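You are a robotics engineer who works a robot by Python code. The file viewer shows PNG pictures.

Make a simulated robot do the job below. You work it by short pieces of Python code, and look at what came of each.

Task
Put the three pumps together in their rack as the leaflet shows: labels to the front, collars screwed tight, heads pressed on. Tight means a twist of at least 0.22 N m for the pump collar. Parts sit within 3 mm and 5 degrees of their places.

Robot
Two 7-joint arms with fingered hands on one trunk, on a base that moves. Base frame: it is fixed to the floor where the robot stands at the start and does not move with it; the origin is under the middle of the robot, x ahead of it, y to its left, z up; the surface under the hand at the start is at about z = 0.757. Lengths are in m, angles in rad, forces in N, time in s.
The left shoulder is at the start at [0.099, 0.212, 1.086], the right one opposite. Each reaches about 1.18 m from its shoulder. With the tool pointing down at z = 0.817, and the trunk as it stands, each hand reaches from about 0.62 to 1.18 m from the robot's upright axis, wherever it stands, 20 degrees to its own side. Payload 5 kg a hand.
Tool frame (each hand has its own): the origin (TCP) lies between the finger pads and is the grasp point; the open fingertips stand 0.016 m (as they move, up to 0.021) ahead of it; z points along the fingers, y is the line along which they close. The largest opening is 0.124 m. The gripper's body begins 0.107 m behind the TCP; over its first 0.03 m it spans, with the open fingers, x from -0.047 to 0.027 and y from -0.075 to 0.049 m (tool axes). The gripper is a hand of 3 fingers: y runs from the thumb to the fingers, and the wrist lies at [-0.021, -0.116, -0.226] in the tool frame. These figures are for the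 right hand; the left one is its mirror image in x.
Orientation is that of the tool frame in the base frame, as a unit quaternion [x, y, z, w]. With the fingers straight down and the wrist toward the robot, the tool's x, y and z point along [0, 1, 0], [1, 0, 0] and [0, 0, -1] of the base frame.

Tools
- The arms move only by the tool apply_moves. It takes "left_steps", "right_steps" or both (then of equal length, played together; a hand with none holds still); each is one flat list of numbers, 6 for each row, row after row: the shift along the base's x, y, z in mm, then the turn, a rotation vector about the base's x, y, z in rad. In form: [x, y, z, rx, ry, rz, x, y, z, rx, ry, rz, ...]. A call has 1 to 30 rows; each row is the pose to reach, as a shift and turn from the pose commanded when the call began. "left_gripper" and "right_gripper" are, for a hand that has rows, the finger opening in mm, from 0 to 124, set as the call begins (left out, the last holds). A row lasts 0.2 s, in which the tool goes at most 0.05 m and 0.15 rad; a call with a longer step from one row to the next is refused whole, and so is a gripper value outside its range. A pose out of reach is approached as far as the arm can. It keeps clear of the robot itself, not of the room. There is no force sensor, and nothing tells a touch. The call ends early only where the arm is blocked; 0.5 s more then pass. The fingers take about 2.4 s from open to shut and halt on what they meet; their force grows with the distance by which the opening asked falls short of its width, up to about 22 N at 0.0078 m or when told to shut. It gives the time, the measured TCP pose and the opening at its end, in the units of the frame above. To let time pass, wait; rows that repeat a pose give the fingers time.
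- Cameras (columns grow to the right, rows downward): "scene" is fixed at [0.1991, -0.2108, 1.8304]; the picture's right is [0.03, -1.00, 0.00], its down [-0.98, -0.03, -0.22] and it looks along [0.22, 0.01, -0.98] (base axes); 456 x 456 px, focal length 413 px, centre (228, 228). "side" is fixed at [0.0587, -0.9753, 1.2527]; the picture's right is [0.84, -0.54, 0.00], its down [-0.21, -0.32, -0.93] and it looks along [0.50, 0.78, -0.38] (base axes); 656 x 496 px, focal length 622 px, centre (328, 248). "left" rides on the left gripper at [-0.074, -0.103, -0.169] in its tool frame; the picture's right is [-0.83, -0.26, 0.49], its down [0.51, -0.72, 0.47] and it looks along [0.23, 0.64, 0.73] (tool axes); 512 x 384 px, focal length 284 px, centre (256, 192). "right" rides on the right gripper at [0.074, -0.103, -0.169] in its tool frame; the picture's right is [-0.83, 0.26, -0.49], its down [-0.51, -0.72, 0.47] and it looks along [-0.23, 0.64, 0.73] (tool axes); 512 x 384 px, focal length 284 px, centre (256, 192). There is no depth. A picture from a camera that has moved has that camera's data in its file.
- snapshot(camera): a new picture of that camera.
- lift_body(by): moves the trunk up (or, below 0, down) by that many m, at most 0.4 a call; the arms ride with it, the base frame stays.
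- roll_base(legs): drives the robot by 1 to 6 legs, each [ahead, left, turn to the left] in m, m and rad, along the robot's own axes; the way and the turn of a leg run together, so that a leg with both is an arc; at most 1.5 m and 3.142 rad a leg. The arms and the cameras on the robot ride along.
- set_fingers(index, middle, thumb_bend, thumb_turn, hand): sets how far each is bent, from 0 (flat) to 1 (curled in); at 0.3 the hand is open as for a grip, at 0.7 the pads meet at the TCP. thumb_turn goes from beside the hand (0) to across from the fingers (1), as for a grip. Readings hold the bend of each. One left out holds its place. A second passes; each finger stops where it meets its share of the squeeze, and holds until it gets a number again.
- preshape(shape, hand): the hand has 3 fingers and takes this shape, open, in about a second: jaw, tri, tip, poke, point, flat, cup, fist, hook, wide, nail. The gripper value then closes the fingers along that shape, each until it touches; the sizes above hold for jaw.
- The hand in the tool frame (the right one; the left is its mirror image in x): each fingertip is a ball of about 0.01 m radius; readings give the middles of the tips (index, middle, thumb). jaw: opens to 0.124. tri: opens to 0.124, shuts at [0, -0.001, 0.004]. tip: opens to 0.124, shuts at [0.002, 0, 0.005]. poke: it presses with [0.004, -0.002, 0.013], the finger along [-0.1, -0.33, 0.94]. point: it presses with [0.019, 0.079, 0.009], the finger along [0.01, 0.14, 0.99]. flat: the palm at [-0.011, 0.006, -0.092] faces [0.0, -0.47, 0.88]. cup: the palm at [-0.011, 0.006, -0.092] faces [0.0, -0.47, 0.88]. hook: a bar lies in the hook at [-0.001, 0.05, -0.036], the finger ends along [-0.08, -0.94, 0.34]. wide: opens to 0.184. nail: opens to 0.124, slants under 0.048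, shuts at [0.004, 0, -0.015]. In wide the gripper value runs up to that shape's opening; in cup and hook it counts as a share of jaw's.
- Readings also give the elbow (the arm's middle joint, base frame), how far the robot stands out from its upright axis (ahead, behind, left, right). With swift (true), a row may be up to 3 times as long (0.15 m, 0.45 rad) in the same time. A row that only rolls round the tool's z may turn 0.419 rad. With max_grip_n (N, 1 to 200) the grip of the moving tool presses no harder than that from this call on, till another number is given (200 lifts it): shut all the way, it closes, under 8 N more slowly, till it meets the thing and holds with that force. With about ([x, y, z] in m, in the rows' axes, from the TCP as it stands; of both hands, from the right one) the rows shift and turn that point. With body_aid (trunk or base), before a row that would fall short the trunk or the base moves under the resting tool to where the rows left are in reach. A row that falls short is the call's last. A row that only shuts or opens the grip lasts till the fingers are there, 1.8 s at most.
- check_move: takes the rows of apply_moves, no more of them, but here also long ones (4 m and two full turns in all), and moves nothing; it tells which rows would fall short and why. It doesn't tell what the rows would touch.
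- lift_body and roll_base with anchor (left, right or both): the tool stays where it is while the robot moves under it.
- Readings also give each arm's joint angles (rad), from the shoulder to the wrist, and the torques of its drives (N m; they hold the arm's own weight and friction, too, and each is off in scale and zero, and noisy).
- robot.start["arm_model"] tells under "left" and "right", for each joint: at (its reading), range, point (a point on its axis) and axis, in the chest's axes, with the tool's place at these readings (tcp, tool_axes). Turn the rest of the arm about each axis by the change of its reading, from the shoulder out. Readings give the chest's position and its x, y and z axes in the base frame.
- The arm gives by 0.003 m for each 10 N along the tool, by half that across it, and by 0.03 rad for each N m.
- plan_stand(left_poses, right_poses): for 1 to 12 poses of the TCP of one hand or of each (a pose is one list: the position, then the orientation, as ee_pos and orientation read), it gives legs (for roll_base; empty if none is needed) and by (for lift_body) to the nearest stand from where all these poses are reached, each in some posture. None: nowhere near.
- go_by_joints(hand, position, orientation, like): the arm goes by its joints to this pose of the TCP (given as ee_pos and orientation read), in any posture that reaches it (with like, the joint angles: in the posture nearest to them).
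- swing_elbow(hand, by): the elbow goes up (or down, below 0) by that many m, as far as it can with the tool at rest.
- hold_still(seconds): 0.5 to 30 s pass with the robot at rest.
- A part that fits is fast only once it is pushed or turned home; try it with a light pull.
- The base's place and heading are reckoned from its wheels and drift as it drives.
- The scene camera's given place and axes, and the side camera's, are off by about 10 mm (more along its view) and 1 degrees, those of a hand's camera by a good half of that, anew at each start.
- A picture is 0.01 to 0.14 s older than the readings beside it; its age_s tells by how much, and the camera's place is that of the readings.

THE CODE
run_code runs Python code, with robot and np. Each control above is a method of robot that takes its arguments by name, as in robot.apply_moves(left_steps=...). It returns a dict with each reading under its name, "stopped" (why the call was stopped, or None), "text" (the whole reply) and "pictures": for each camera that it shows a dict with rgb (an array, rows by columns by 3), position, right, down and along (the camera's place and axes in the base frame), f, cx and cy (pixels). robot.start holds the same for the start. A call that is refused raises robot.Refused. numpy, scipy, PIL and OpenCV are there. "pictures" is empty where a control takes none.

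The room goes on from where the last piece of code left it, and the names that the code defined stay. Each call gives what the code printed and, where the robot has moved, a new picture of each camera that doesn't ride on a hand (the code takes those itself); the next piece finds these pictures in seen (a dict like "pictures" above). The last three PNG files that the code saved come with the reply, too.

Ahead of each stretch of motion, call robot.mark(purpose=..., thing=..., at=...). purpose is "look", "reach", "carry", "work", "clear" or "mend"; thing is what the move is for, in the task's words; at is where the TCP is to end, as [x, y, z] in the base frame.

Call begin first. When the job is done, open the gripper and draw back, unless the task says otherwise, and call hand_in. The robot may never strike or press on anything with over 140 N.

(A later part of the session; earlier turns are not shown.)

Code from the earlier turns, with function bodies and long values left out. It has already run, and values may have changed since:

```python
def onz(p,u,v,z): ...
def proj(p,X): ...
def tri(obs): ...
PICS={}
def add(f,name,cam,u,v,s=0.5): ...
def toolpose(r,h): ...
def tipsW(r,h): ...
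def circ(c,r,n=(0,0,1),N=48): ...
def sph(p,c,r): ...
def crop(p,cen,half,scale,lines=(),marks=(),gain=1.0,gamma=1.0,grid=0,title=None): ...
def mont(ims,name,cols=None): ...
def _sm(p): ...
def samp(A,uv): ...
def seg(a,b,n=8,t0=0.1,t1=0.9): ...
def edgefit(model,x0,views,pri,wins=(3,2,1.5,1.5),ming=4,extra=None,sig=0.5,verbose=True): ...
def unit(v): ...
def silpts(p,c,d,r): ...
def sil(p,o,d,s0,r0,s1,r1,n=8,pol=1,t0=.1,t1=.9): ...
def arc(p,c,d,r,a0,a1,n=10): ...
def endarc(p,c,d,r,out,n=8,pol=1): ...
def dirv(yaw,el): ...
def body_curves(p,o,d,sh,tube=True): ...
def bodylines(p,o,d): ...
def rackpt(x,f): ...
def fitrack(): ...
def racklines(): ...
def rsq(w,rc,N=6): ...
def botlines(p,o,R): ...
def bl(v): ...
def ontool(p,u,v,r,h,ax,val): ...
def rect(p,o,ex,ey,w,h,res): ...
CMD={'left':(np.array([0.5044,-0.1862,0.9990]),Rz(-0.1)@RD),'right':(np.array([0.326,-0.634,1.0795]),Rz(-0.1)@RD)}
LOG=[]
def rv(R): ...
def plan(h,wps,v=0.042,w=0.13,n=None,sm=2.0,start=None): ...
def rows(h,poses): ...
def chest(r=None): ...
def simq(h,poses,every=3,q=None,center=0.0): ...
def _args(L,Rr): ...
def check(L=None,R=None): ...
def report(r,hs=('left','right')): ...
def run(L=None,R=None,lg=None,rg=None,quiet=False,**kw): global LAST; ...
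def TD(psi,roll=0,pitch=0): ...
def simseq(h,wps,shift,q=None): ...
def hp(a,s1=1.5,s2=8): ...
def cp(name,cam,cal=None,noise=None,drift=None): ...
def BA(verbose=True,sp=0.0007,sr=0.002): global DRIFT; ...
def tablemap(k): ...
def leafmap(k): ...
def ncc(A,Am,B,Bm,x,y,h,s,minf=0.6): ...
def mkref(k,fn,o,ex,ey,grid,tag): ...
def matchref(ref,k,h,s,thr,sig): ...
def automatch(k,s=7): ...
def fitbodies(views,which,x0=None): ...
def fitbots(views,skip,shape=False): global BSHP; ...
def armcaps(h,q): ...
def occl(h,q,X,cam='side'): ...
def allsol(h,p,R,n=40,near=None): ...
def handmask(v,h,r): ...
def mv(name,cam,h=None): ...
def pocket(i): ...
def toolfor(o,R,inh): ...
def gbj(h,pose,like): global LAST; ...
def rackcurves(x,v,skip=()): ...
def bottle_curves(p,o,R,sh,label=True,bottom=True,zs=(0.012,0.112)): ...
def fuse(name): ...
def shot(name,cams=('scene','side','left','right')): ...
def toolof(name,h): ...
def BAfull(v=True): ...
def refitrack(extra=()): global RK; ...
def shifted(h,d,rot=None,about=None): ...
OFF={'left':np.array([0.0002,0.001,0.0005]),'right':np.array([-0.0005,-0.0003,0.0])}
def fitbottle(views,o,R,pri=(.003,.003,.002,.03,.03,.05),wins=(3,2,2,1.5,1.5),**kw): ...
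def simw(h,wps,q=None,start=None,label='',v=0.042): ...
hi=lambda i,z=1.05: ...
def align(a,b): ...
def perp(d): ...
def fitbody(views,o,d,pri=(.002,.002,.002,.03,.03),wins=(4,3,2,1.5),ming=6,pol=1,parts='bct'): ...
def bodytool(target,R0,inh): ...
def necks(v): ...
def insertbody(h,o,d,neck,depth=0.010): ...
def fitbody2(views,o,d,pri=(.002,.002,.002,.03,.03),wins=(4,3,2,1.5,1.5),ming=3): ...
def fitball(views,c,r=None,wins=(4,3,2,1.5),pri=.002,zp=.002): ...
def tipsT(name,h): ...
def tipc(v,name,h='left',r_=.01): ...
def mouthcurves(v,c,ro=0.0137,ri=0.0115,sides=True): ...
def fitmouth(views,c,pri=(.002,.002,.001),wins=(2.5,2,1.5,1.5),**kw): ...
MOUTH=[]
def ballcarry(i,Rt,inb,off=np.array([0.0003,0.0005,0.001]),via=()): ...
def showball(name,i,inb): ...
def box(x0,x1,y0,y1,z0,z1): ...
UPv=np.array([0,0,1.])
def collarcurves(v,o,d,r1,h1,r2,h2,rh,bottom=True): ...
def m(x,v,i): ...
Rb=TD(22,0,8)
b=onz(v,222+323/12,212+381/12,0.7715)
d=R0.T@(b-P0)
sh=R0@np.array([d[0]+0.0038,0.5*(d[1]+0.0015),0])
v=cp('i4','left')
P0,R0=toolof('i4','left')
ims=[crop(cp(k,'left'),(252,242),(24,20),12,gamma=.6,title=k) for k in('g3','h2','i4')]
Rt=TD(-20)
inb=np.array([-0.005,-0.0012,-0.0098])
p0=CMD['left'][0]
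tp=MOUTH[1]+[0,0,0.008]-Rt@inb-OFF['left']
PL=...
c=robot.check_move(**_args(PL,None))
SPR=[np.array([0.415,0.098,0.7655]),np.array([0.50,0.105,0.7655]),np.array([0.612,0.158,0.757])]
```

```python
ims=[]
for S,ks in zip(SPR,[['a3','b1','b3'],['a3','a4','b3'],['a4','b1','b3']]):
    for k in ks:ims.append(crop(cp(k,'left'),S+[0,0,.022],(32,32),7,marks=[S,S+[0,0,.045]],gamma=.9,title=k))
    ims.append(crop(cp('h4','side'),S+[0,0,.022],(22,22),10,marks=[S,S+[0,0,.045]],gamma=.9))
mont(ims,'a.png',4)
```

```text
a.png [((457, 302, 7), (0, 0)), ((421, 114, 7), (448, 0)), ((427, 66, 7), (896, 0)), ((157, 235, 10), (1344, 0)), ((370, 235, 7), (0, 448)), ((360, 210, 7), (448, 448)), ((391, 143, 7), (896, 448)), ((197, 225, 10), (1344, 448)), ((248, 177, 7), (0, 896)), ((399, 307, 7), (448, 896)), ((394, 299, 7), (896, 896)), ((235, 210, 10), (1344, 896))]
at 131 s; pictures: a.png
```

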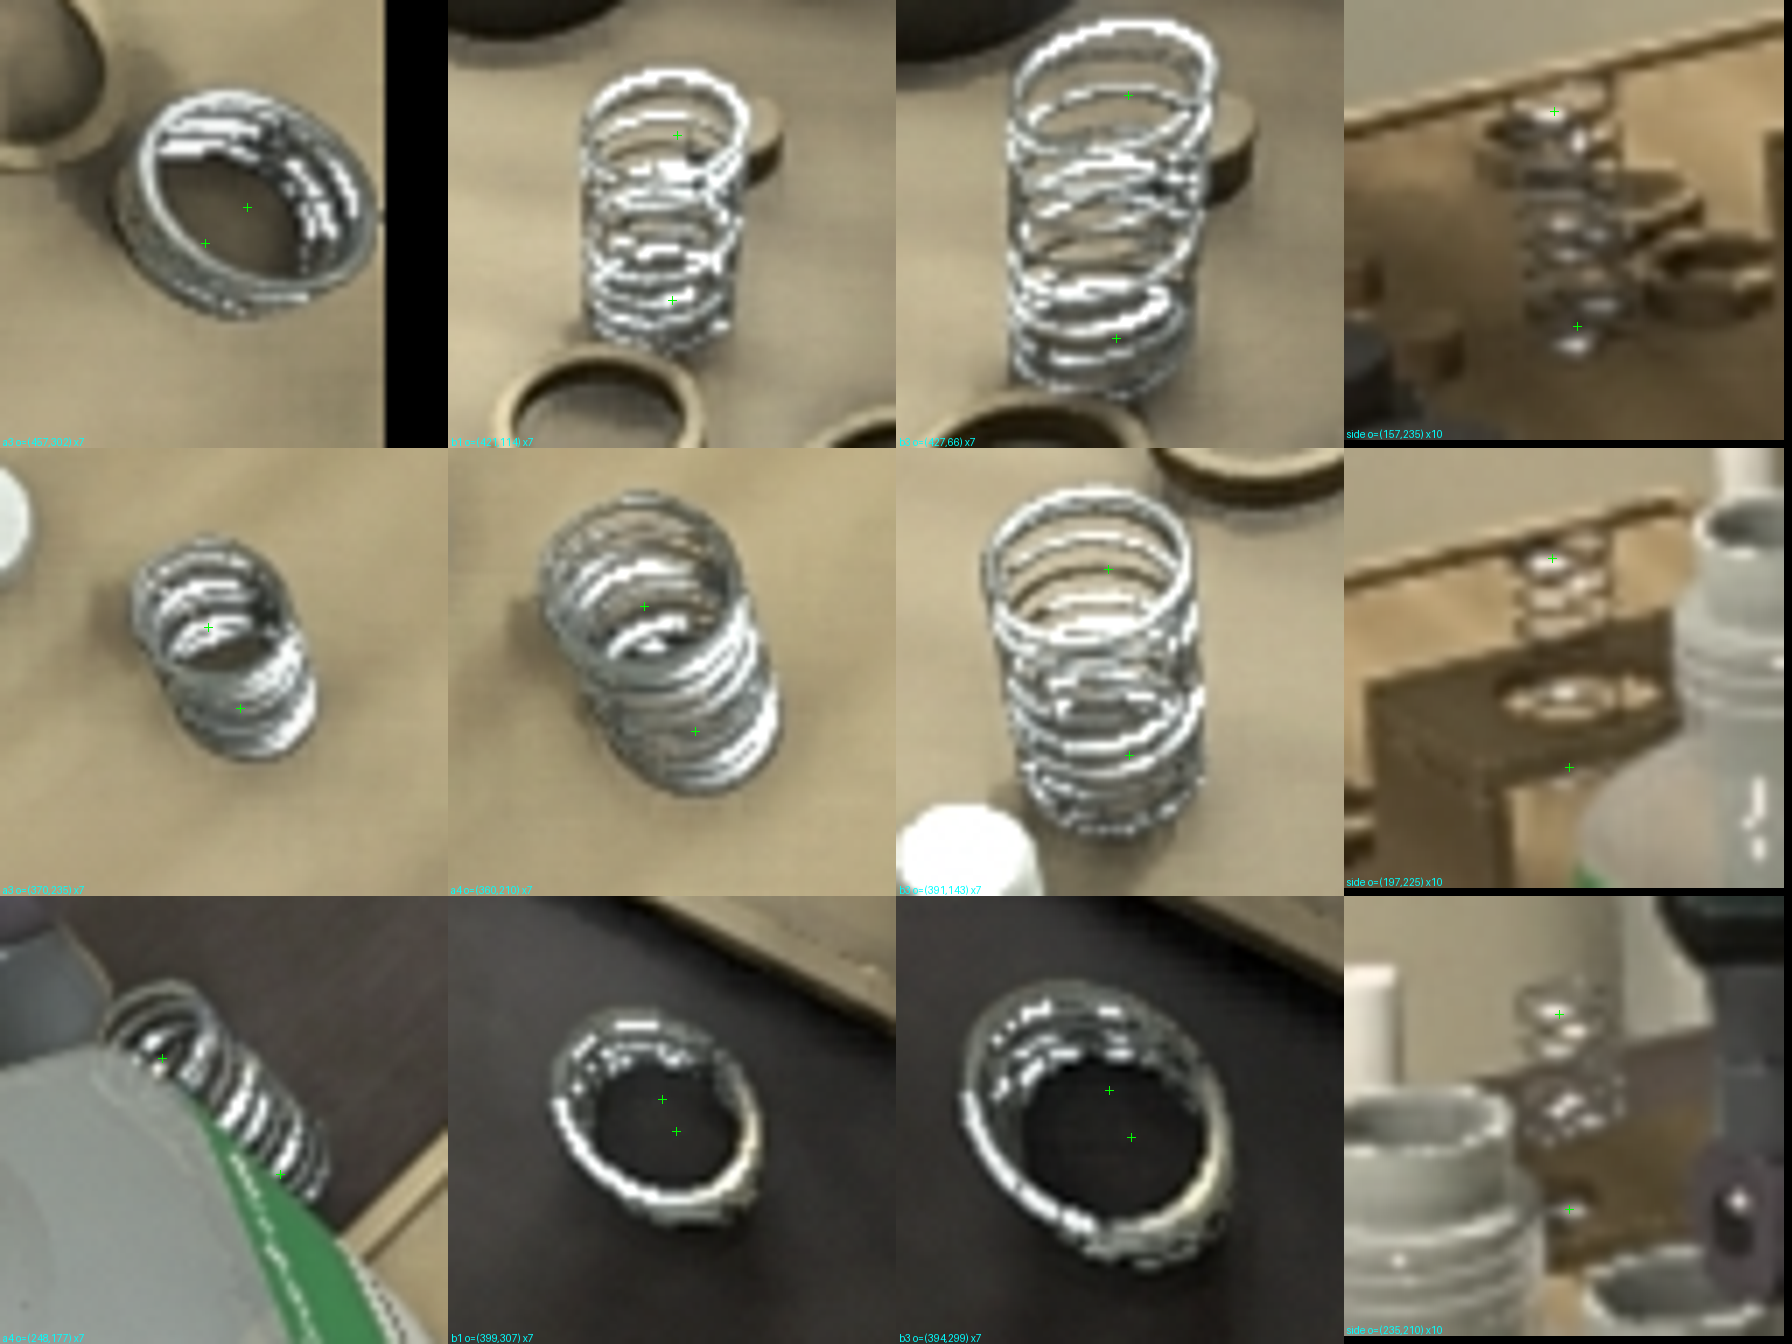

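```python
def cylcurves(v,o,d,r,h,n=8,ends=(1,1),t0=.1,t1=.9):
    out=[(c,0) for c,_ in sil(v,o,d,0,r,h,r,n,t0=t0,t1=t1)]
    if ends[0]:out.append((endarc(v,o,d,r,-1,10)[0],0))
    if ends[1]:out.append((endarc(v,o+d*h,d,r,1,10)[0],0))
    return out
VS=[('a3',0),('b1',0),('b3',0),('a3',1),('a4',1),('b3',1),('b1',2),('b3',2),('a4',2)]
views=[cp(k,'left') for k,_ in VS]
def m(x,v,i):
    k=VS[i][1];o=np.array([x[2*k],x[2*k+1],SPR[k][2]])
    cs=cylcurves(v,o,UPv,x[6],x[7])
    if VS[i]==('a4',2):cs=[cs[3]]+[max(cs[:2],key=lambda c:proj(v,c[0])[:,0].mean())]
    return cs
x,s,T=edgefit(m,[.415,.0965,.5015,.103,.612,.157,.0107,.05],views,[.002]*6+[.001,.003],wins=(2.5,2,1.5,1.2),ming=4)
print(x,np.round(s*1000,2));SX=x
mont([crop(v,SPR[VS[i][1]]+[0,0,.022],(32,32),8,[c for c,_ in m(x,v,i)],gamma=.9,title=VS[i][0]) for i,v in enumerate(views)],'a.png',3)
```

```text
fit [(28, 36, 0.57), (31, 36, 0.5), (30, 36, 0.46), (32, 36, 0.43), (32, 36, 0.52), (31, 36, 0.48), (31, 36, 0.44), (33, 36, 0.28), (15, 18, 0.5)]
[0.4153 0.0969 0.5018 0.104  0.6134 0.1564 0.0097 0.0477] [0.11 0.09 0.1  0.08 0.09 0.08 0.04 0.19]
a.png [((457, 302, 8), (0, 0)), ((421, 114, 8), (512, 0)), ((427, 66, 8), (1024, 0)), ((370, 235, 8), (0, 512)), ((360, 210, 8), (512, 512)), ((391, 143, 8), (1024, 512)), ((399, 307, 8), (0, 1024)), ((394, 299, 8), (512, 1024)), ((248, 177, 8), (1024, 1024))]
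at 131 s; pictures: a.png
```

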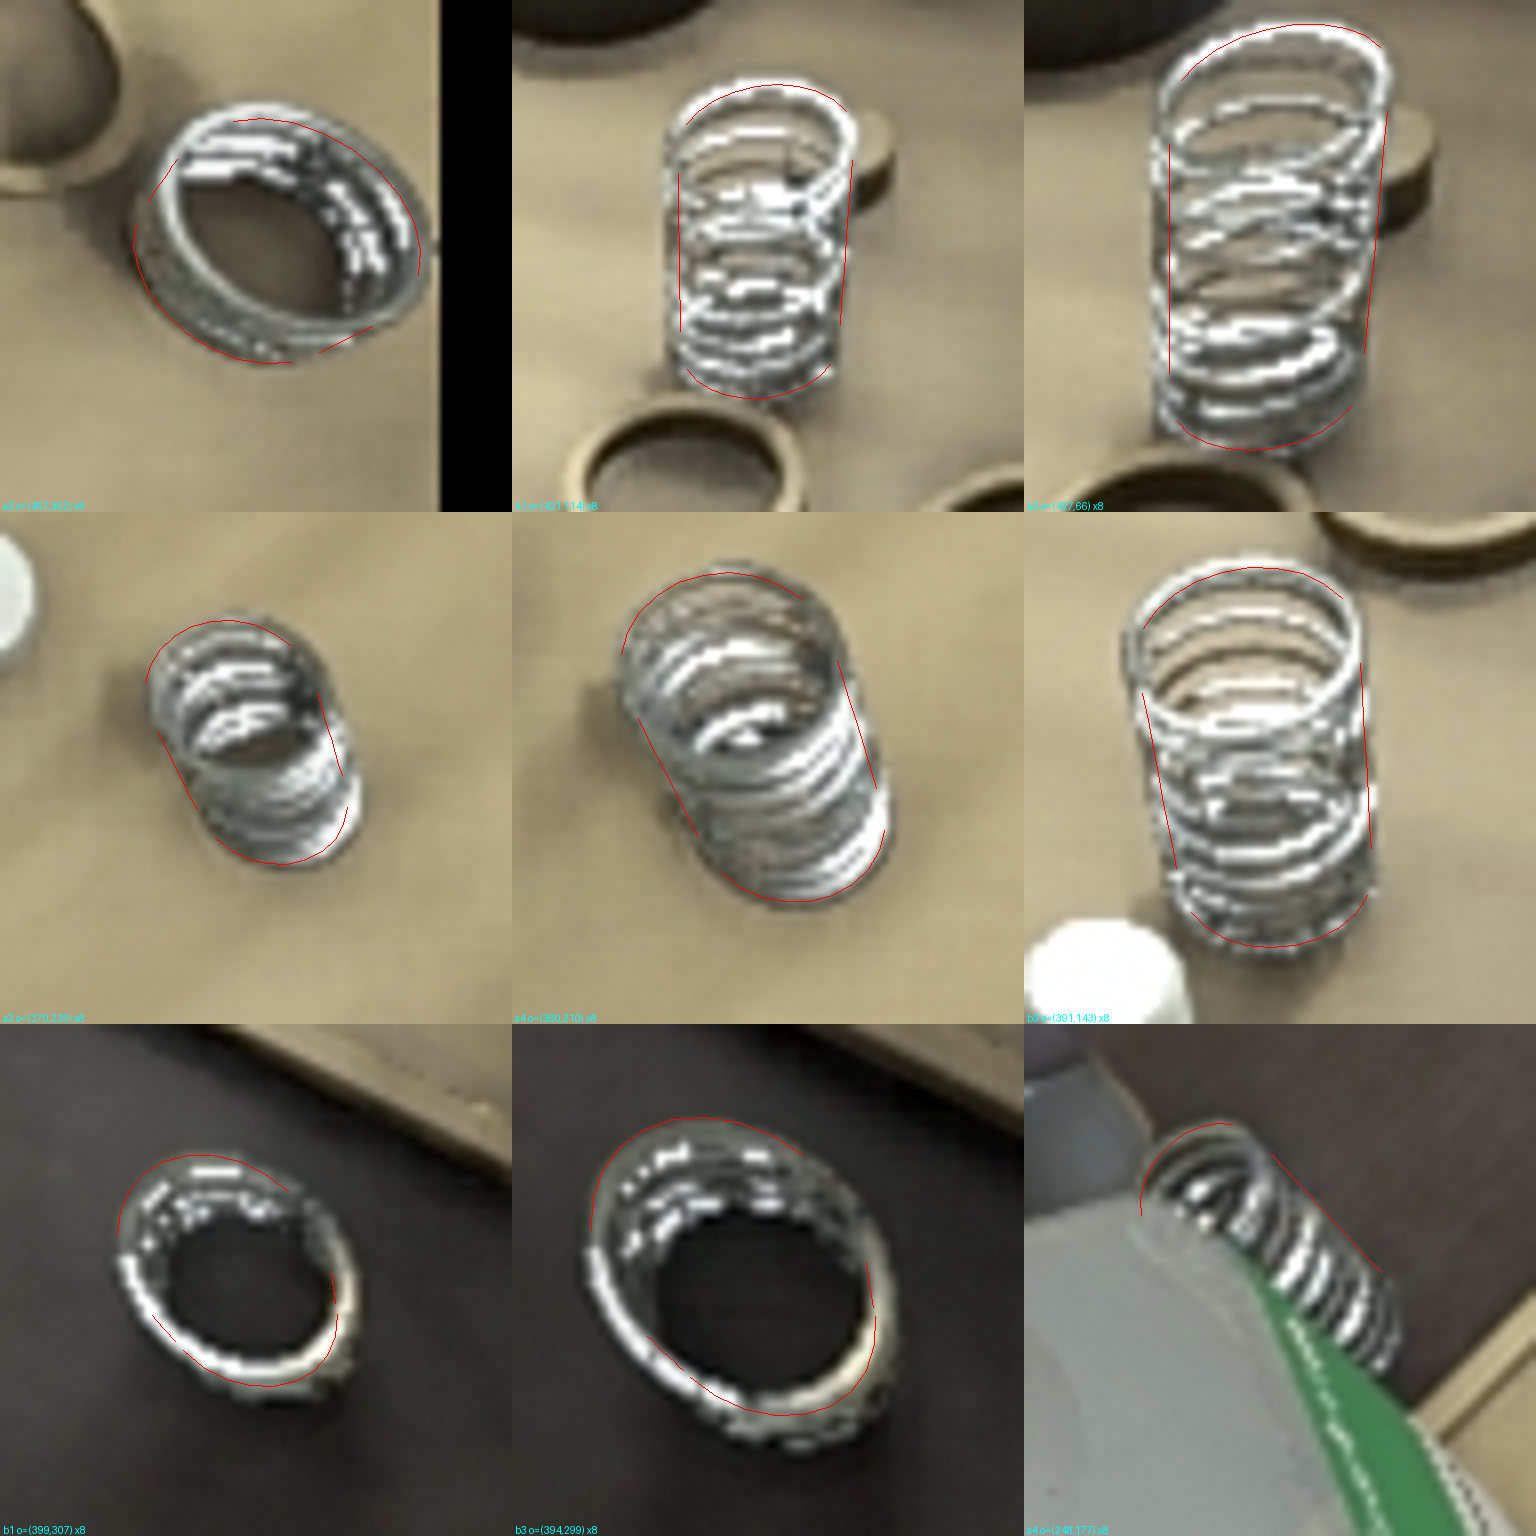

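```python
SPR=[np.array([0.4153,0.0966,0.7655]),np.array([0.5018,0.1036,0.7655]),np.array([0.6137,0.1568,0.757])]
for S in SPR:
    for psi in(0,-20,-40,-60,-76):
        q,cur=simw('left',[(np.r_[S[:2],0.96],TD(psi)),(S+[0,0,0.045],TD(psi))],label=str(psi))
PIS=[np.array([0.548,0.115,0.7655]),np.array([0.70,0.027,0.757]),np.array([0.672,0.188,0.757])]
ims=[]
for S,ks in zip(PIS,[['a3','a4','b3'],['a3','a4','i1'],['a3','i1','b1']]):
    for k in ks:ims.append(crop(cp(k,'left'),S+[0,0,.035],(40,40),6,marks=[S,S+[0,0,.07]],gamma=1.0,title=k))
    ims.append(crop(cp('h1','side'),S+[0,0,.035],(30,30),8,marks=[S,S+[0,0,.07]],gamma=.9))
mont(ims,'a.png',4)
```

```text
0 l [0.42 0.1  0.96] [ 0.92  1.5  -0.83  2.24  0.84 -0.96  0.94] err 0.0 marg 0.17 min|q6| 0.96 elb [-0.04  0.38  1.27] max y 0.38 dq 0.8
0 l [0.42 0.1  0.81] [ 0.77  1.36 -0.94  2.09  0.53 -0.82  1.05] err 0.0 marg 0.29 min|q6| 0.82 elb [-0.03  0.37  1.2 ] max y 0.38 dq 0.3
-20 l [0.42 0.1  0.96] [ 0.97  1.53 -0.88  2.16  1.13 -0.76  0.42] err 0.0 marg 0.19 min|q6| 0.76 elb [-0.05  0.39  1.28] max y 0.39 dq 0.9
-20 l [0.42 0.1  0.81] [ 0.83  1.39 -0.99  2.02  0.85 -0.59  0.52] err 0.0 marg 0.37 min|q6| 0.59 elb [-0.03  0.37  1.21] max y 0.39 dq 0.3
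-40 l [0.42 0.1  0.96] [ 1.03  1.51 -0.92  2.07  1.54 -0.74 -0.21] err 0.0 marg 0.21 min|q6| 0.74 elb [-0.05  0.39  1.28] max y 0.39 dq 1.3
-40 l [0.42 0.1  0.81] [ 0.9   1.38 -1.03  1.92  1.39 -0.55 -0.25] err 0.0 marg 0.46 min|q6| 0.55 elb [-0.02  0.37  1.21] max y 0.38 dq 0.2
-60 l [0.42 0.1  0.96] [ 1.07  1.45 -0.92  1.96  1.83 -0.9  -0.73] err 0.0 marg 0.22 min|q6| 0.85 elb [-0.03  0.38  1.26] max y 0.38 dq 1.7
-60 l [0.42 0.1  0.81] [ 0.94  1.33 -1.02  1.82  1.77 -0.72 -0.87] err 0.0 marg 0.57 min|q6| 0.72 elb [-0.    0.37  1.2 ] max y 0.38 dq 0.2
-76 l [0.42 0.1  0.96] [ 1.12  1.38 -0.92  1.87  1.94 -1.09 -1.04] err 0.0 marg 0.23 min|q6| 0.91 elb [-0.    0.37  1.24] max y 0.37 dq 2.0
-76 l [0.42 0.1  0.81] [ 0.98  1.28 -1.    1.73  1.89 -0.93 -1.19] err 0.0 marg 0.66 min|q6| 0.93 elb [0.01 0.36 1.18] max y 0.37 dq 0.2
0 l [0.5  0.1  0.96] [ 1.02  1.31 -0.81  2.04  0.89 -1.05  0.77] err 0.0 marg 0.23 min|q6| 1.05 elb [0.01 0.36 1.2 ] max y 0.36 dq 0.7
0 l [0.5  0.1  0.81] [ 0.87  1.2  -0.9   1.9   0.67 -0.86  0.84] err 0.0 marg 0.49 min|q6| 0.86 elb [0.02 0.35 1.15] max y 0.36 dq 0.2
-20 l [0.5  0.1  0.96] [ 1.07  1.34 -0.86  1.96  1.19 -0.89  0.28] err 0.0 marg 0.24 min|q6| 0.89 elb [0.01 0.37 1.22] max y 0.37 dq 0.8
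-20 l [0.5  0.1  0.81] [ 0.92  1.23 -0.95  1.82  1.02 -0.68  0.29] err 0.0 marg 0.57 min|q6| 0.68 elb [0.02 0.35 1.16] max y 0.37 dq 0.2
-40 l [0.5  0.1  0.96] [ 1.12  1.32 -0.88  1.85  1.53 -0.89 -0.29] err 0.0 marg 0.24 min|q6| 0.89 elb [0.02 0.37 1.22] max y 0.37 dq 1.3
-40 l [0.5  0.1  0.81] [ 0.98  1.22 -0.97  1.72  1.46 -0.69 -0.38] err 0.0 marg 0.68 min|q6| 0.69 elb [0.03 0.35 1.16] max y 0.36 dq 0.2
-60 l [0.5  0.1  0.96] [ 1.16  1.26 -0.89  1.73  1.78 -1.05 -0.76] err 0.0 marg 0.24 min|q6| 0.94 elb [0.04 0.36 1.2 ] max y 0.36 dq 1.7
-60 l [0.5  0.1  0.81] [ 1.02  1.16 -0.95  1.6   1.75 -0.88 -0.92] err 0.0 marg 0.79 min|q6| 0.88 elb [0.05 0.34 1.15] max y 0.35 dq 0.2
-76 l [0.5  0.1  0.96] [ 1.21  1.19 -0.9   1.64  1.88 -1.23 -1.06] err 0.0 marg 0.25 min|q6| 0.97 elb [0.07 0.34 1.19] max y 0.35 dq 2.0
-76 l [0.5  0.1  0.81] [ 1.07  1.1  -0.95  1.5   1.85 -1.08 -1.23] err 0.0 marg 0.81 min|q6| 1.08 elb [0.08 0.32 1.14] max y 0.34 dq 0.2
0 l [0.61 0.16 0.96] [ 1.16  1.13 -0.82  1.69  0.98 -1.06  0.5 ] err 0.0 marg 0.25 min|q6| 1.06 elb [0.08 0.33 1.17] max y 0.33 dq 0.8
0 l [0.61 0.16 0.8 ] [ 1.01  1.04 -0.88  1.54  0.85 -0.83  0.52] err 0.0 marg 0.84 min|q6| 0.83 elb [0.08 0.31 1.11] max y 0.33 dq 0.2
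-20 l [0.61 0.16 0.96] [ 1.2   1.14 -0.85  1.59  1.29 -0.97 -0.01] err 0.0 marg 0.25 min|q6| 0.97 elb [0.08 0.33 1.17] max y 0.33 dq 1.0
-20 l [0.61 0.16 0.8 ] [ 1.05  1.04 -0.91  1.44  1.24 -0.75 -0.08] err 0.0 marg 0.93 min|q6| 0.75 elb [0.09 0.31 1.12] max y 0.33 dq 0.2
-40 l [0.61 0.16 0.96] [ 1.24  1.1  -0.85  1.47  1.58 -1.05 -0.52] err 0.0 marg 0.25 min|q6| 0.97 elb [0.1  0.32 1.17] max y 0.33 dq 1.5
-40 l [0.61 0.16 0.8 ] [ 1.09  1.   -0.89  1.31  1.58 -0.86 -0.68] err 0.0 marg 0.99 min|q6| 0.86 elb [0.11 0.3  1.11] max y 0.32 dq 0.2
-60 l [0.61 0.16 0.96] [ 1.31  1.03 -0.87  1.31  1.75 -1.24 -0.96] err 0.0 marg 0.26 min|q6| 0.99 elb [0.13 0.31 1.17] max y 0.32 dq 1.9
-60 l [0.61 0.16 0.8 ] [ 1.16  0.93 -0.89  1.14  1.76 -1.09 -1.14] err 0.0 marg 0.8 min|q6| 1.09 elb [0.14 0.28 1.11] max y 0.3 dq 0.2
-76 l [0.61 0.16 0.96] [ 1.37  0.97 -0.89  1.18  1.82 -1.42 -1.25] err 0.0 marg 0.26 min|q6| 1.0 elb [0.16 0.29 1.17] max y 0.32 dq 2.2
-76 l [0.61 0.16 0.8 ] [ 1.24  0.86 -0.92  1.    1.81 -1.28 -1.45] err 0.0 marg 0.61 min|q6| 1.28 elb [0.17 0.25 1.11] max y 0.28 dq 0.2
a.png [((320, 199, 6), (0, 0)), ((301, 170, 6), (480, 0)), ((366, 179, 6), (960, 0)), ((208, 204, 8), (1440, 0)), ((293, 94, 6), (0, 480)), ((274, 56, 6), (480, 480)), ((200, 3, 6), (960, 480)), ((294, 206, 8), (1440, 480)), ((224, 177, 6), (0, 960)), ((102, 47, 6), (480, 960)), ((396, 393, 6), (960, 960)), ((245, 187, 8), (1440, 960))]
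at 131 s; pictures: a.png
```

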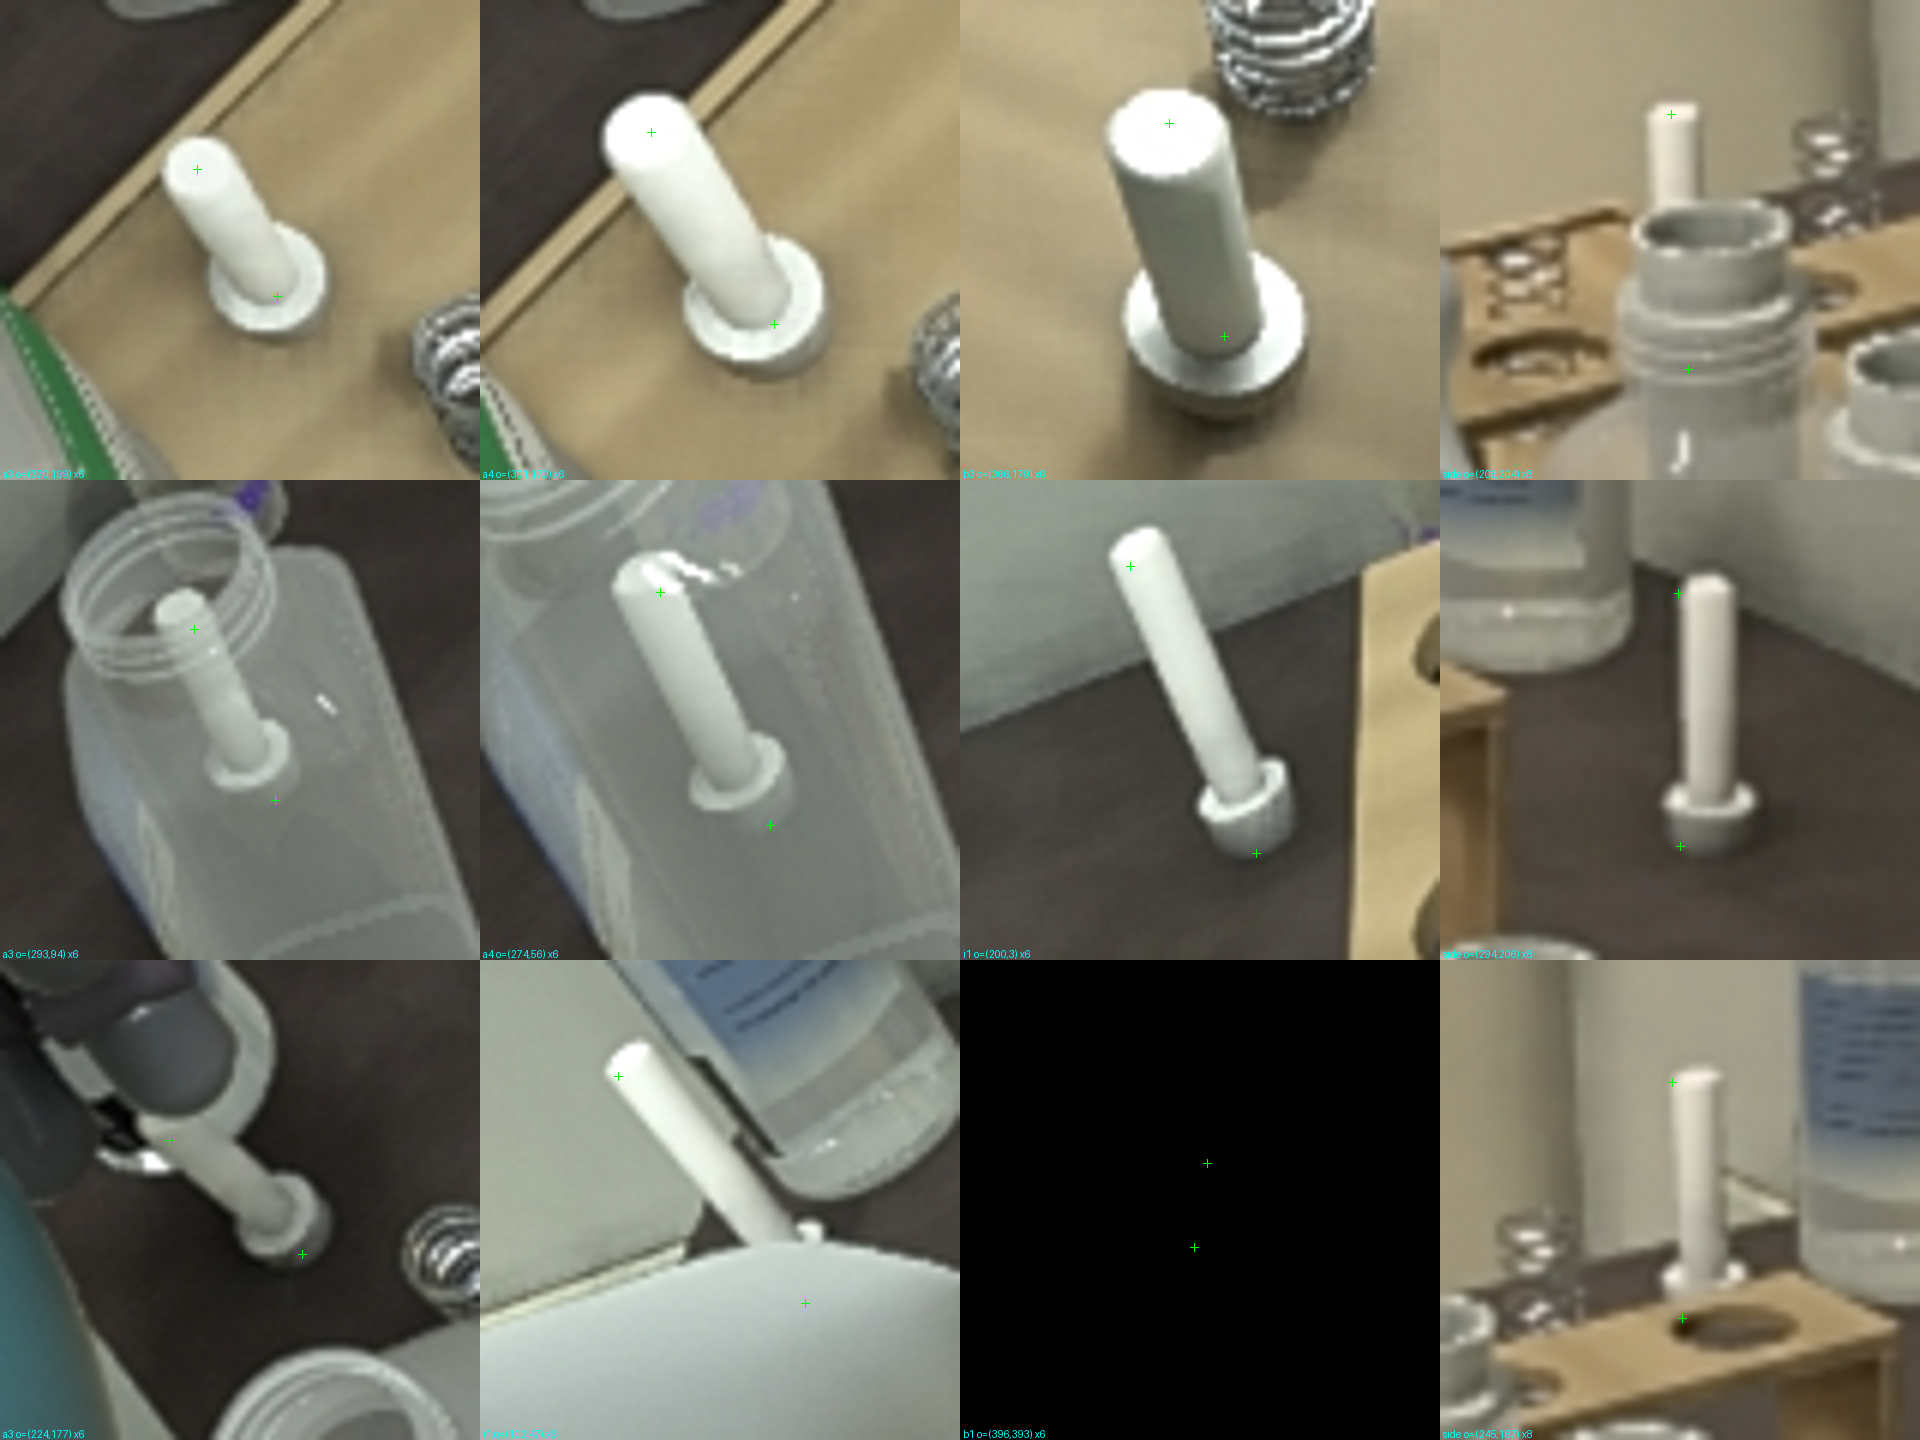

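```python
def piscurves(v,o,d,rd,hd,rs,H,stem=(0.2,0.95),disc=True,top=True):
    out=sil(v,o,d,hd,rs,H,rs,10,t0=stem[0],t1=stem[1])
    if top:out.append(endarc(v,o+d*H,d,rs,1,6))
    if disc:
        out+=[(c,0) for c,_ in sil(v,o,d,0,rd,hd,rd,4)]
        out.append((arc(v,o,d,rd,-70,70,10),0));out.append((arc(v,o+d*hd,d,rd,-125,125,18),0))
    return out
t1=tri([(cp('i1','left'),200+(1137-960)/6,3+(548-480)/6),(cp('h1','side'),294+(1711-1440)/8,206+(583-480)/8),(cp('a3','left'),293+182/6,94+(611-480)/6)]);print(t1)
t2=tri([(cp('i1','left'),102+(630-480)/6,47+(1062-960)/6),(cp('h1','side'),245+(1697-1440)/8,187+(1076-960)/8)]);print(t2)
b2_=onz(cp('a3','left'),224+276/6,177+(1216-960)/6,0.768);print(b2_)
VS=[('a3','left',0),('a4','left',0),('b3','left',0),('a3','left',1),('i1','left',1),('h1','side',1),('h1','scene',1),('a3','left',2),('h1','side',2),('h1','scene',2),('i1','left',2),('h1','scene',0)]
views=[cp(k,c) for k,c,_ in VS]
def m(x,v,i):
    k=VS[i][2];o=np.array([x[2*k],x[2*k+1],PIS[k][2]])
    if VS[i] in[('h1','side',2),('i1','left',2)]:return piscurves(v,o,UPv,*x[6:],disc=False,stem=(.4,.95))
    if VS[i]==('a3','left',2):return piscurves(v,o,UPv,*x[6:],top=False,stem=(.2,.6))
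    return piscurves(v,o,UPv,*x[6:])
x,s,T=edgefit(m,[.5485,.115,*t1[0][:2],*b2_[:2],.0113,.011,.006,.07],views,[.002]*6+[.001,.002,.001,.002],wins=(3,2,1.5,1.2),ming=4)
print(x,np.round(s*1000,2));PX=x
mont([crop(v,np.r_[x[2*VS[i][2]:2*VS[i][2]+2],.795],(40,40) if v['cam']=='left' else(24,24),6 if v['cam']=='left' else 10,[c for c,_ in m(x,v,i)],title=VS[i][0]) for i,v in enumerate(views)],'a.png',4)
```

```text
(array([0.7076, 0.0255, 0.8278]), [array([ 0.5, -0.9]), array([-0.6,  0.5]), array([-0.7, -0.1])])
(array([0.6804, 0.1892, 0.8264]), [array([-0.3, -0.3]), array([-0. ,  0.3])])
[0.6789 0.186  0.768 ]
fit [(50, 62, 0.43), (57, 62, 0.26), (44, 62, 0.64), (53, 62, 0.49), (54, 62, 0.53), (54, 62, 0.24), (53, 62, 0.12), (53, 56, 0.47), (21, 26, 0.19), (51, 62, 0.1), (21, 26, 0.6), (55, 62, 0.19)]
[0.5487 0.1151 0.7077 0.0257 0.6784 0.1862 0.0112 0.0116 0.0063 0.0706] [0.09 0.06 0.16 0.11 0.21 0.14 0.06 0.18 0.06 0.18]
a.png [((321, 200, 6), (0, 0)), ((302, 172, 6), (480, 0)), ((366, 183, 6), (960, 0)), ((289, 90, 6), (1440, 0)), ((200, -2, 6), (0, 480)), ((303, 210, 10), (480, 480)), ((117, 105, 10), (960, 480)), ((222, 173, 6), (1440, 480)), ((254, 192, 10), (0, 960)), ((58, 113, 10), (480, 960)), ((102, 42, 6), (960, 960)), ((80, 159, 10), (1440, 960))]
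at 131 s; pictures: a.png
```

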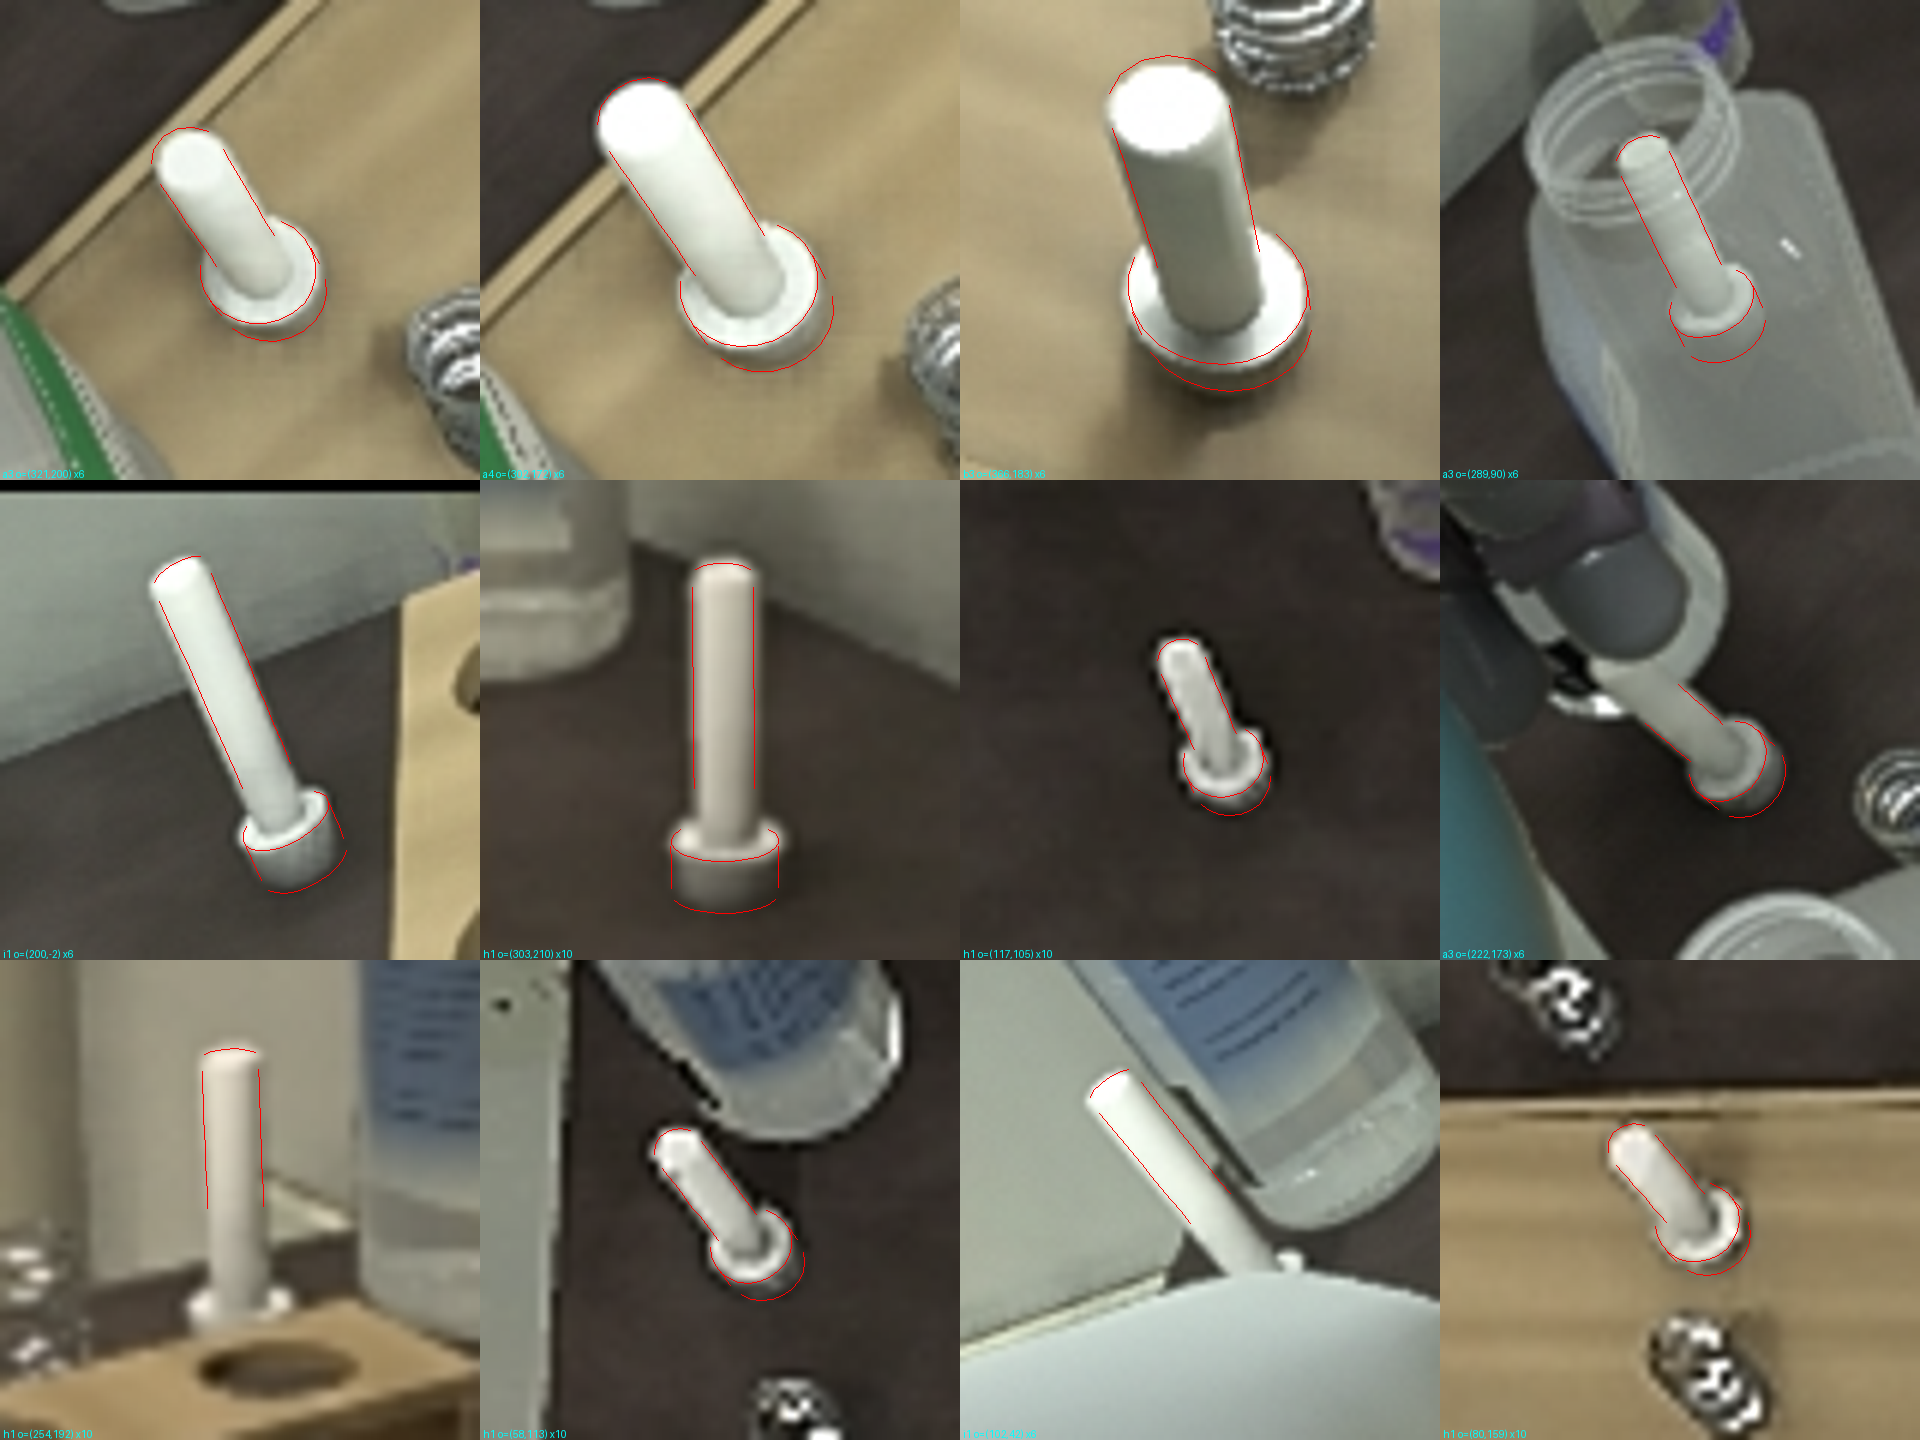

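```python
PIS=[np.array([0.5487,0.1151,0.7655]),np.array([0.7077,0.0257,0.757]),np.array([0.6784,0.1862,0.757])]
for t,c,r_ in LOG:
    if t<95 and 'left_fingertips' in r_:print(t,r_['left_gripper_width'],r_['left_fingertips'],r_['left_bend'])
```

```text
8.6 0.0843 [[-0.0082, 0.0517, 0.0044], [0.0145, 0.0512, 0.0047], [0.0002, -0.0537, 0.0041]] [0.43, 0.43, 0.43, 0.99]
14.4 0.0843 [[-0.0082, 0.0517, 0.0044], [0.0145, 0.0512, 0.0047], [0.0002, -0.0537, 0.0041]] [0.43, 0.43, 0.43, 0.99]
16.1 0.0843 [[-0.0082, 0.0517, 0.0044], [0.0145, 0.0512, 0.0047], [0.0002, -0.0537, 0.0041]] [0.43, 0.43, 0.43, 0.99]
17.9 0.0525 [[-0.0078, 0.0339, 0.0054], [0.0149, 0.0339, 0.0043], [-0.0002, -0.04, 0.0041]] [0.54, 0.54, 0.52, 1.0]
22.0 0.0501 [[-0.0078, 0.0339, 0.0054], [0.0149, 0.0339, 0.0043], [0.0, -0.0386, 0.0037]] [0.54, 0.54, 0.54, 1.0]
26.9 0.0501 [[-0.0078, 0.0339, 0.0054], [0.0149, 0.0339, 0.0043], [0.0, -0.0386, 0.0037]] [0.54, 0.54, 0.54, 1.0]
28.1 0.0501 [[-0.0078, 0.0339, 0.0054], [0.0149, 0.0339, 0.0043], [0.0, -0.0386, 0.0037]] [0.54, 0.54, 0.54, 1.0]
29.5 0.0505 [[-0.0078, 0.0339, 0.0054], [0.0146, 0.0328, 0.0049], [0.0, -0.0386, 0.0037]] [0.55, 0.55, 0.54, 1.0]
31.0 0.0835 [[-0.0086, 0.0507, 0.005], [0.016, 0.0516, 0.0055], [0.0003, -0.0534, 0.0036]] [0.43, 0.43, 0.43, 0.99]
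34.4 0.0835 [[-0.0086, 0.0507, 0.005], [0.016, 0.0516, 0.0055], [0.0003, -0.0534, 0.0036]] [0.43, 0.43, 0.43, 0.99]
36.0 0.0835 [[-0.0086, 0.0507, 0.005], [0.016, 0.0516, 0.0055], [0.0003, -0.0534, 0.0036]] [0.43, 0.43, 0.43, 0.99]
37.8 0.0521 [[-0.0083, 0.0345, 0.0049], [0.0155, 0.0343, 0.005], [0.0001, -0.0405, 0.004]] [0.54, 0.55, 0.53, 1.0]
43.6 0.0502 [[-0.0075, 0.0333, 0.005], [0.0158, 0.0332, 0.0051], [0.0001, -0.0405, 0.004]] [0.55, 0.55, 0.52, 1.0]
45.3 0.0502 [[-0.0075, 0.0333, 0.005], [0.0158, 0.0332, 0.0051], [0.0001, -0.0405, 0.004]] [0.55, 0.55, 0.52, 1.0]
46.9 0.0849 [[-0.0086, 0.0511, 0.005], [0.0163, 0.053, 0.0047], [0.0001, -0.0523, 0.0037]] [0.43, 0.43, 0.43, 0.99]
50.3 0.085 [[-0.0079, 0.0509, 0.0056], [0.0163, 0.053, 0.0047], [0.0001, -0.0523, 0.0037]] [0.43, 0.43, 0.42, 0.99]
52.4 0.0502 [[-0.0079, 0.0314, 0.0052], [0.016, 0.0316, 0.0048], [-0.0007, -0.0418, 0.0025]] [0.56, 0.55, 0.54, 1.0]
55.8 0.0499 [[-0.0079, 0.0314, 0.0052], [0.016, 0.0316, 0.0048], [-0.0007, -0.0418, 0.0025]] [0.56, 0.55, 0.54, 1.0]
57.6 0.0499 [[-0.0079, 0.0314, 0.0052], [0.016, 0.0316, 0.0048], [-0.0007, -0.0418, 0.0025]] [0.56, 0.55, 0.54, 1.0]
59.0 0.0795 [[-0.0091, 0.049, 0.0042], [0.0161, 0.0494, 0.0036], [-0.0004, -0.0523, 0.0033]] [0.44, 0.45, 0.44, 0.99]
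64.0 0.0795 [[-0.0091, 0.049, 0.0042], [0.0161, 0.0494, 0.0036], [-0.0004, -0.0508, 0.0039]] [0.44, 0.44, 0.44, 0.99]
66.2 0.0443 [[-0.0082, 0.0316, 0.0054], [0.0163, 0.0306, 0.004], [0.0, -0.0325, 0.0045]] [0.56, 0.56, 0.56, 1.0]
68.0 0.0205 [[-0.0091, 0.0179, 0.0048], [0.016, 0.021, 0.0047], [0.0007, -0.0226, 0.004]] [0.64, 0.63, 0.63, 1.0]
72.5 0.0215 [[-0.0076, 0.0184, 0.0046], [0.016, 0.021, 0.0047], [0.0007, -0.0226, 0.004]] [0.64, 0.63, 0.63, 1.0]
74.4 0.0215 [[-0.0076, 0.0184, 0.0046], [0.0154, 0.0198, 0.0033], [-0.001, -0.0226, 0.0043]] [0.64, 0.64, 0.63, 1.0]
75.8 0.0436 [[-0.0079, 0.0316, 0.0051], [0.0167, 0.032, 0.0054], [0.0, -0.0329, 0.0037]] [0.55, 0.56, 0.57, 1.0]
81.2 0.0435 [[-0.0079, 0.0316, 0.0051], [0.0167, 0.032, 0.0054], [0.0, -0.0329, 0.0037]] [0.55, 0.56, 0.56, 1.0]
82.5 0.0219 [[-0.0084, 0.0176, 0.0045], [0.0158, 0.0186, 0.0047], [0.0001, -0.0258, 0.0038]] [0.64, 0.64, 0.61, 1.0]
87.0 0.0196 [[-0.008, 0.0187, 0.0052], [0.0158, 0.0186, 0.0047], [-0.0007, -0.0239, 0.0045]] [0.65, 0.64, 0.62, 1.0]
89.0 0.0154 [[-0.0076, 0.016, 0.0049], [0.0148, 0.016, 0.0041], [0.0011, -0.0223, 0.0042]] [0.65, 0.66, 0.64, 1.0]
90.5 0.0445 [[-0.0078, 0.032, 0.0048], [0.0157, 0.0318, 0.0049], [0.0001, -0.0333, 0.003]] [0.55, 0.56, 0.55, 1.0]
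91.7 0.0443 [[-0.0078, 0.032, 0.0048], [0.0157, 0.0318, 0.0049], [0.0001, -0.0333, 0.003]] [0.55, 0.56, 0.55, 1.0]
at 131 s; pictures: none, as the robot has not moved
```

```python
INS=np.array([0.004,0.0,0.0045]);SH=0.049;SR=0.0105
Rs=TD(-60)
def sprgrip(S,R,dz=0.040):return S+[0,0,dz]-R@INS-OFF['left']
gp=sprgrip(SPR[0],Rs);p0=CMD['left'][0]
PL=plan('left',[(p0+[0,0.003,0.025],None,0.025),((0.43,-0.18,0.96),TD(-32),0.048),((0.425,0.02,0.91),TD(-56),0.048),(gp+[0,0,0.045],Rs,0.04)],sm=1.5)
print(gp,len(PL));simq('left',PL,2)
c=robot.check_move(**_args(PL,None));print(c['text'])
if 'every row' in c['text']:
    robot.mark(purpose='reach',thing='spring',at=[float(x) for x in gp])
    r=run(L=PL)
    LAST=robot.preshape(shape='jaw',hand='left');report(LAST,['left'])
    shot('j1',('scene','side','left'));automatch(('j1','left'));BAfull(None)
    v=cp('j1','left');vs=cp('j1','side');P0,R0=toolof('j1','left');print((P0-CMD['left'][0])*1000)
    sc=cp('j1','scene')
    mont([crop(v,SPR[0]+[0,0,.025],(50,50),7,[c for c,_ in cylcurves(v,SPR[0],UPv,SR,SH)]),crop(sc,MOUTH[1],(50,50),7,[circ(m_,0.0137) for m_ in MOUTH])],'a.png')
```

```text
[0.4114 0.0943 0.809 ] 12
l 1 [ 0.414 -0.275  0.958] [ 1.17  0.7  -1.04  2.29  0.59 -1.52  0.9 ] err 0.0 marg 0.23 elb [0.19 0.19 1.05]
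l 3 [ 0.427 -0.191  0.959] [ 1.14  0.92 -0.97  2.27  0.8  -1.27  0.64] err 0.0 marg 0.25 elb [0.14 0.27 1.1 ]
l 5 [ 0.428 -0.102  0.94 ] [ 1.1   1.13 -0.95  2.2   1.06 -1.    0.27] err 0.0 marg 0.31 elb [0.07 0.33 1.15]
l 7 [ 0.426 -0.013  0.918] [ 1.07  1.29 -0.96  2.08  1.41 -0.84 -0.23] err 0.0 marg 0.44 elb [0.02 0.36 1.2 ]
l 9 [0.418 0.058 0.882] [ 1.    1.36 -0.97  1.95  1.66 -0.79 -0.63] err 0.0 marg 0.56 elb [-0.    0.37  1.21]
l 11 [0.411 0.094 0.854] [ 0.96  1.38 -0.98  1.88  1.77 -0.76 -0.82] err 0.0 marg 0.63 elb [-0.01  0.37  1.22]
every row is in reach
left fingertips at the last pose, as now bent (base frame): [[0.418, 0.073, 0.869], [0.42, 0.105, 0.912], [0.397, 0.113, 0.871]]
left t 134.2 pos [0.4121 0.0943 0.855 ] dev mm [ 0.7 -0.   1. ] mrad [ 2. -1.  2.] w 0.0234 q [0.925, 1.384, -0.942, 1.892, 1.761, -0.764, -0.806] elb [-0.0162, 0.3749, 1.2169]
   tips [[-0.005, 0.0218, -0.0143], [0.0134, -0.0045, -0.0568], [-0.0027, -0.023, -0.0157]] bend [0.72, 0.93, 0.5, 1.0] tq [22.19, 29.1, 16.13, 8.23, 0.37, 0.31, -0.1]
left t 135.1 pos [0.4121 0.0945 0.855 ] dev mm [0.7 0.2 1. ] mrad [ 2. -1.  2.] w 0.117 q [0.927, 1.382, -0.942, 1.894, 1.759, -0.766, -0.805] elb [-0.0162, 0.3749, 1.2169]
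   tips [[-0.0081, 0.0682, 0.0051], [0.0157, 0.0678, 0.005], [-0.0007, -0.0693, 0.0028]] bend [0.31, 0.32, 0.33, 0.97] tq [22.32, 29.03, 17.27, 8.51, 0.52, 0.55, -0.1]
('j1', 'left') table (7, array([ 0.6, -0.8])) leaflet (15, array([ 3.1, -2.2]))
[0.6012 0.497  1.1638]
a.png [((239, 222, 7), (0, 0)), ((213, 174, 7), (700, 0))]
at 136 s; pictures: scene, side, a.png
```

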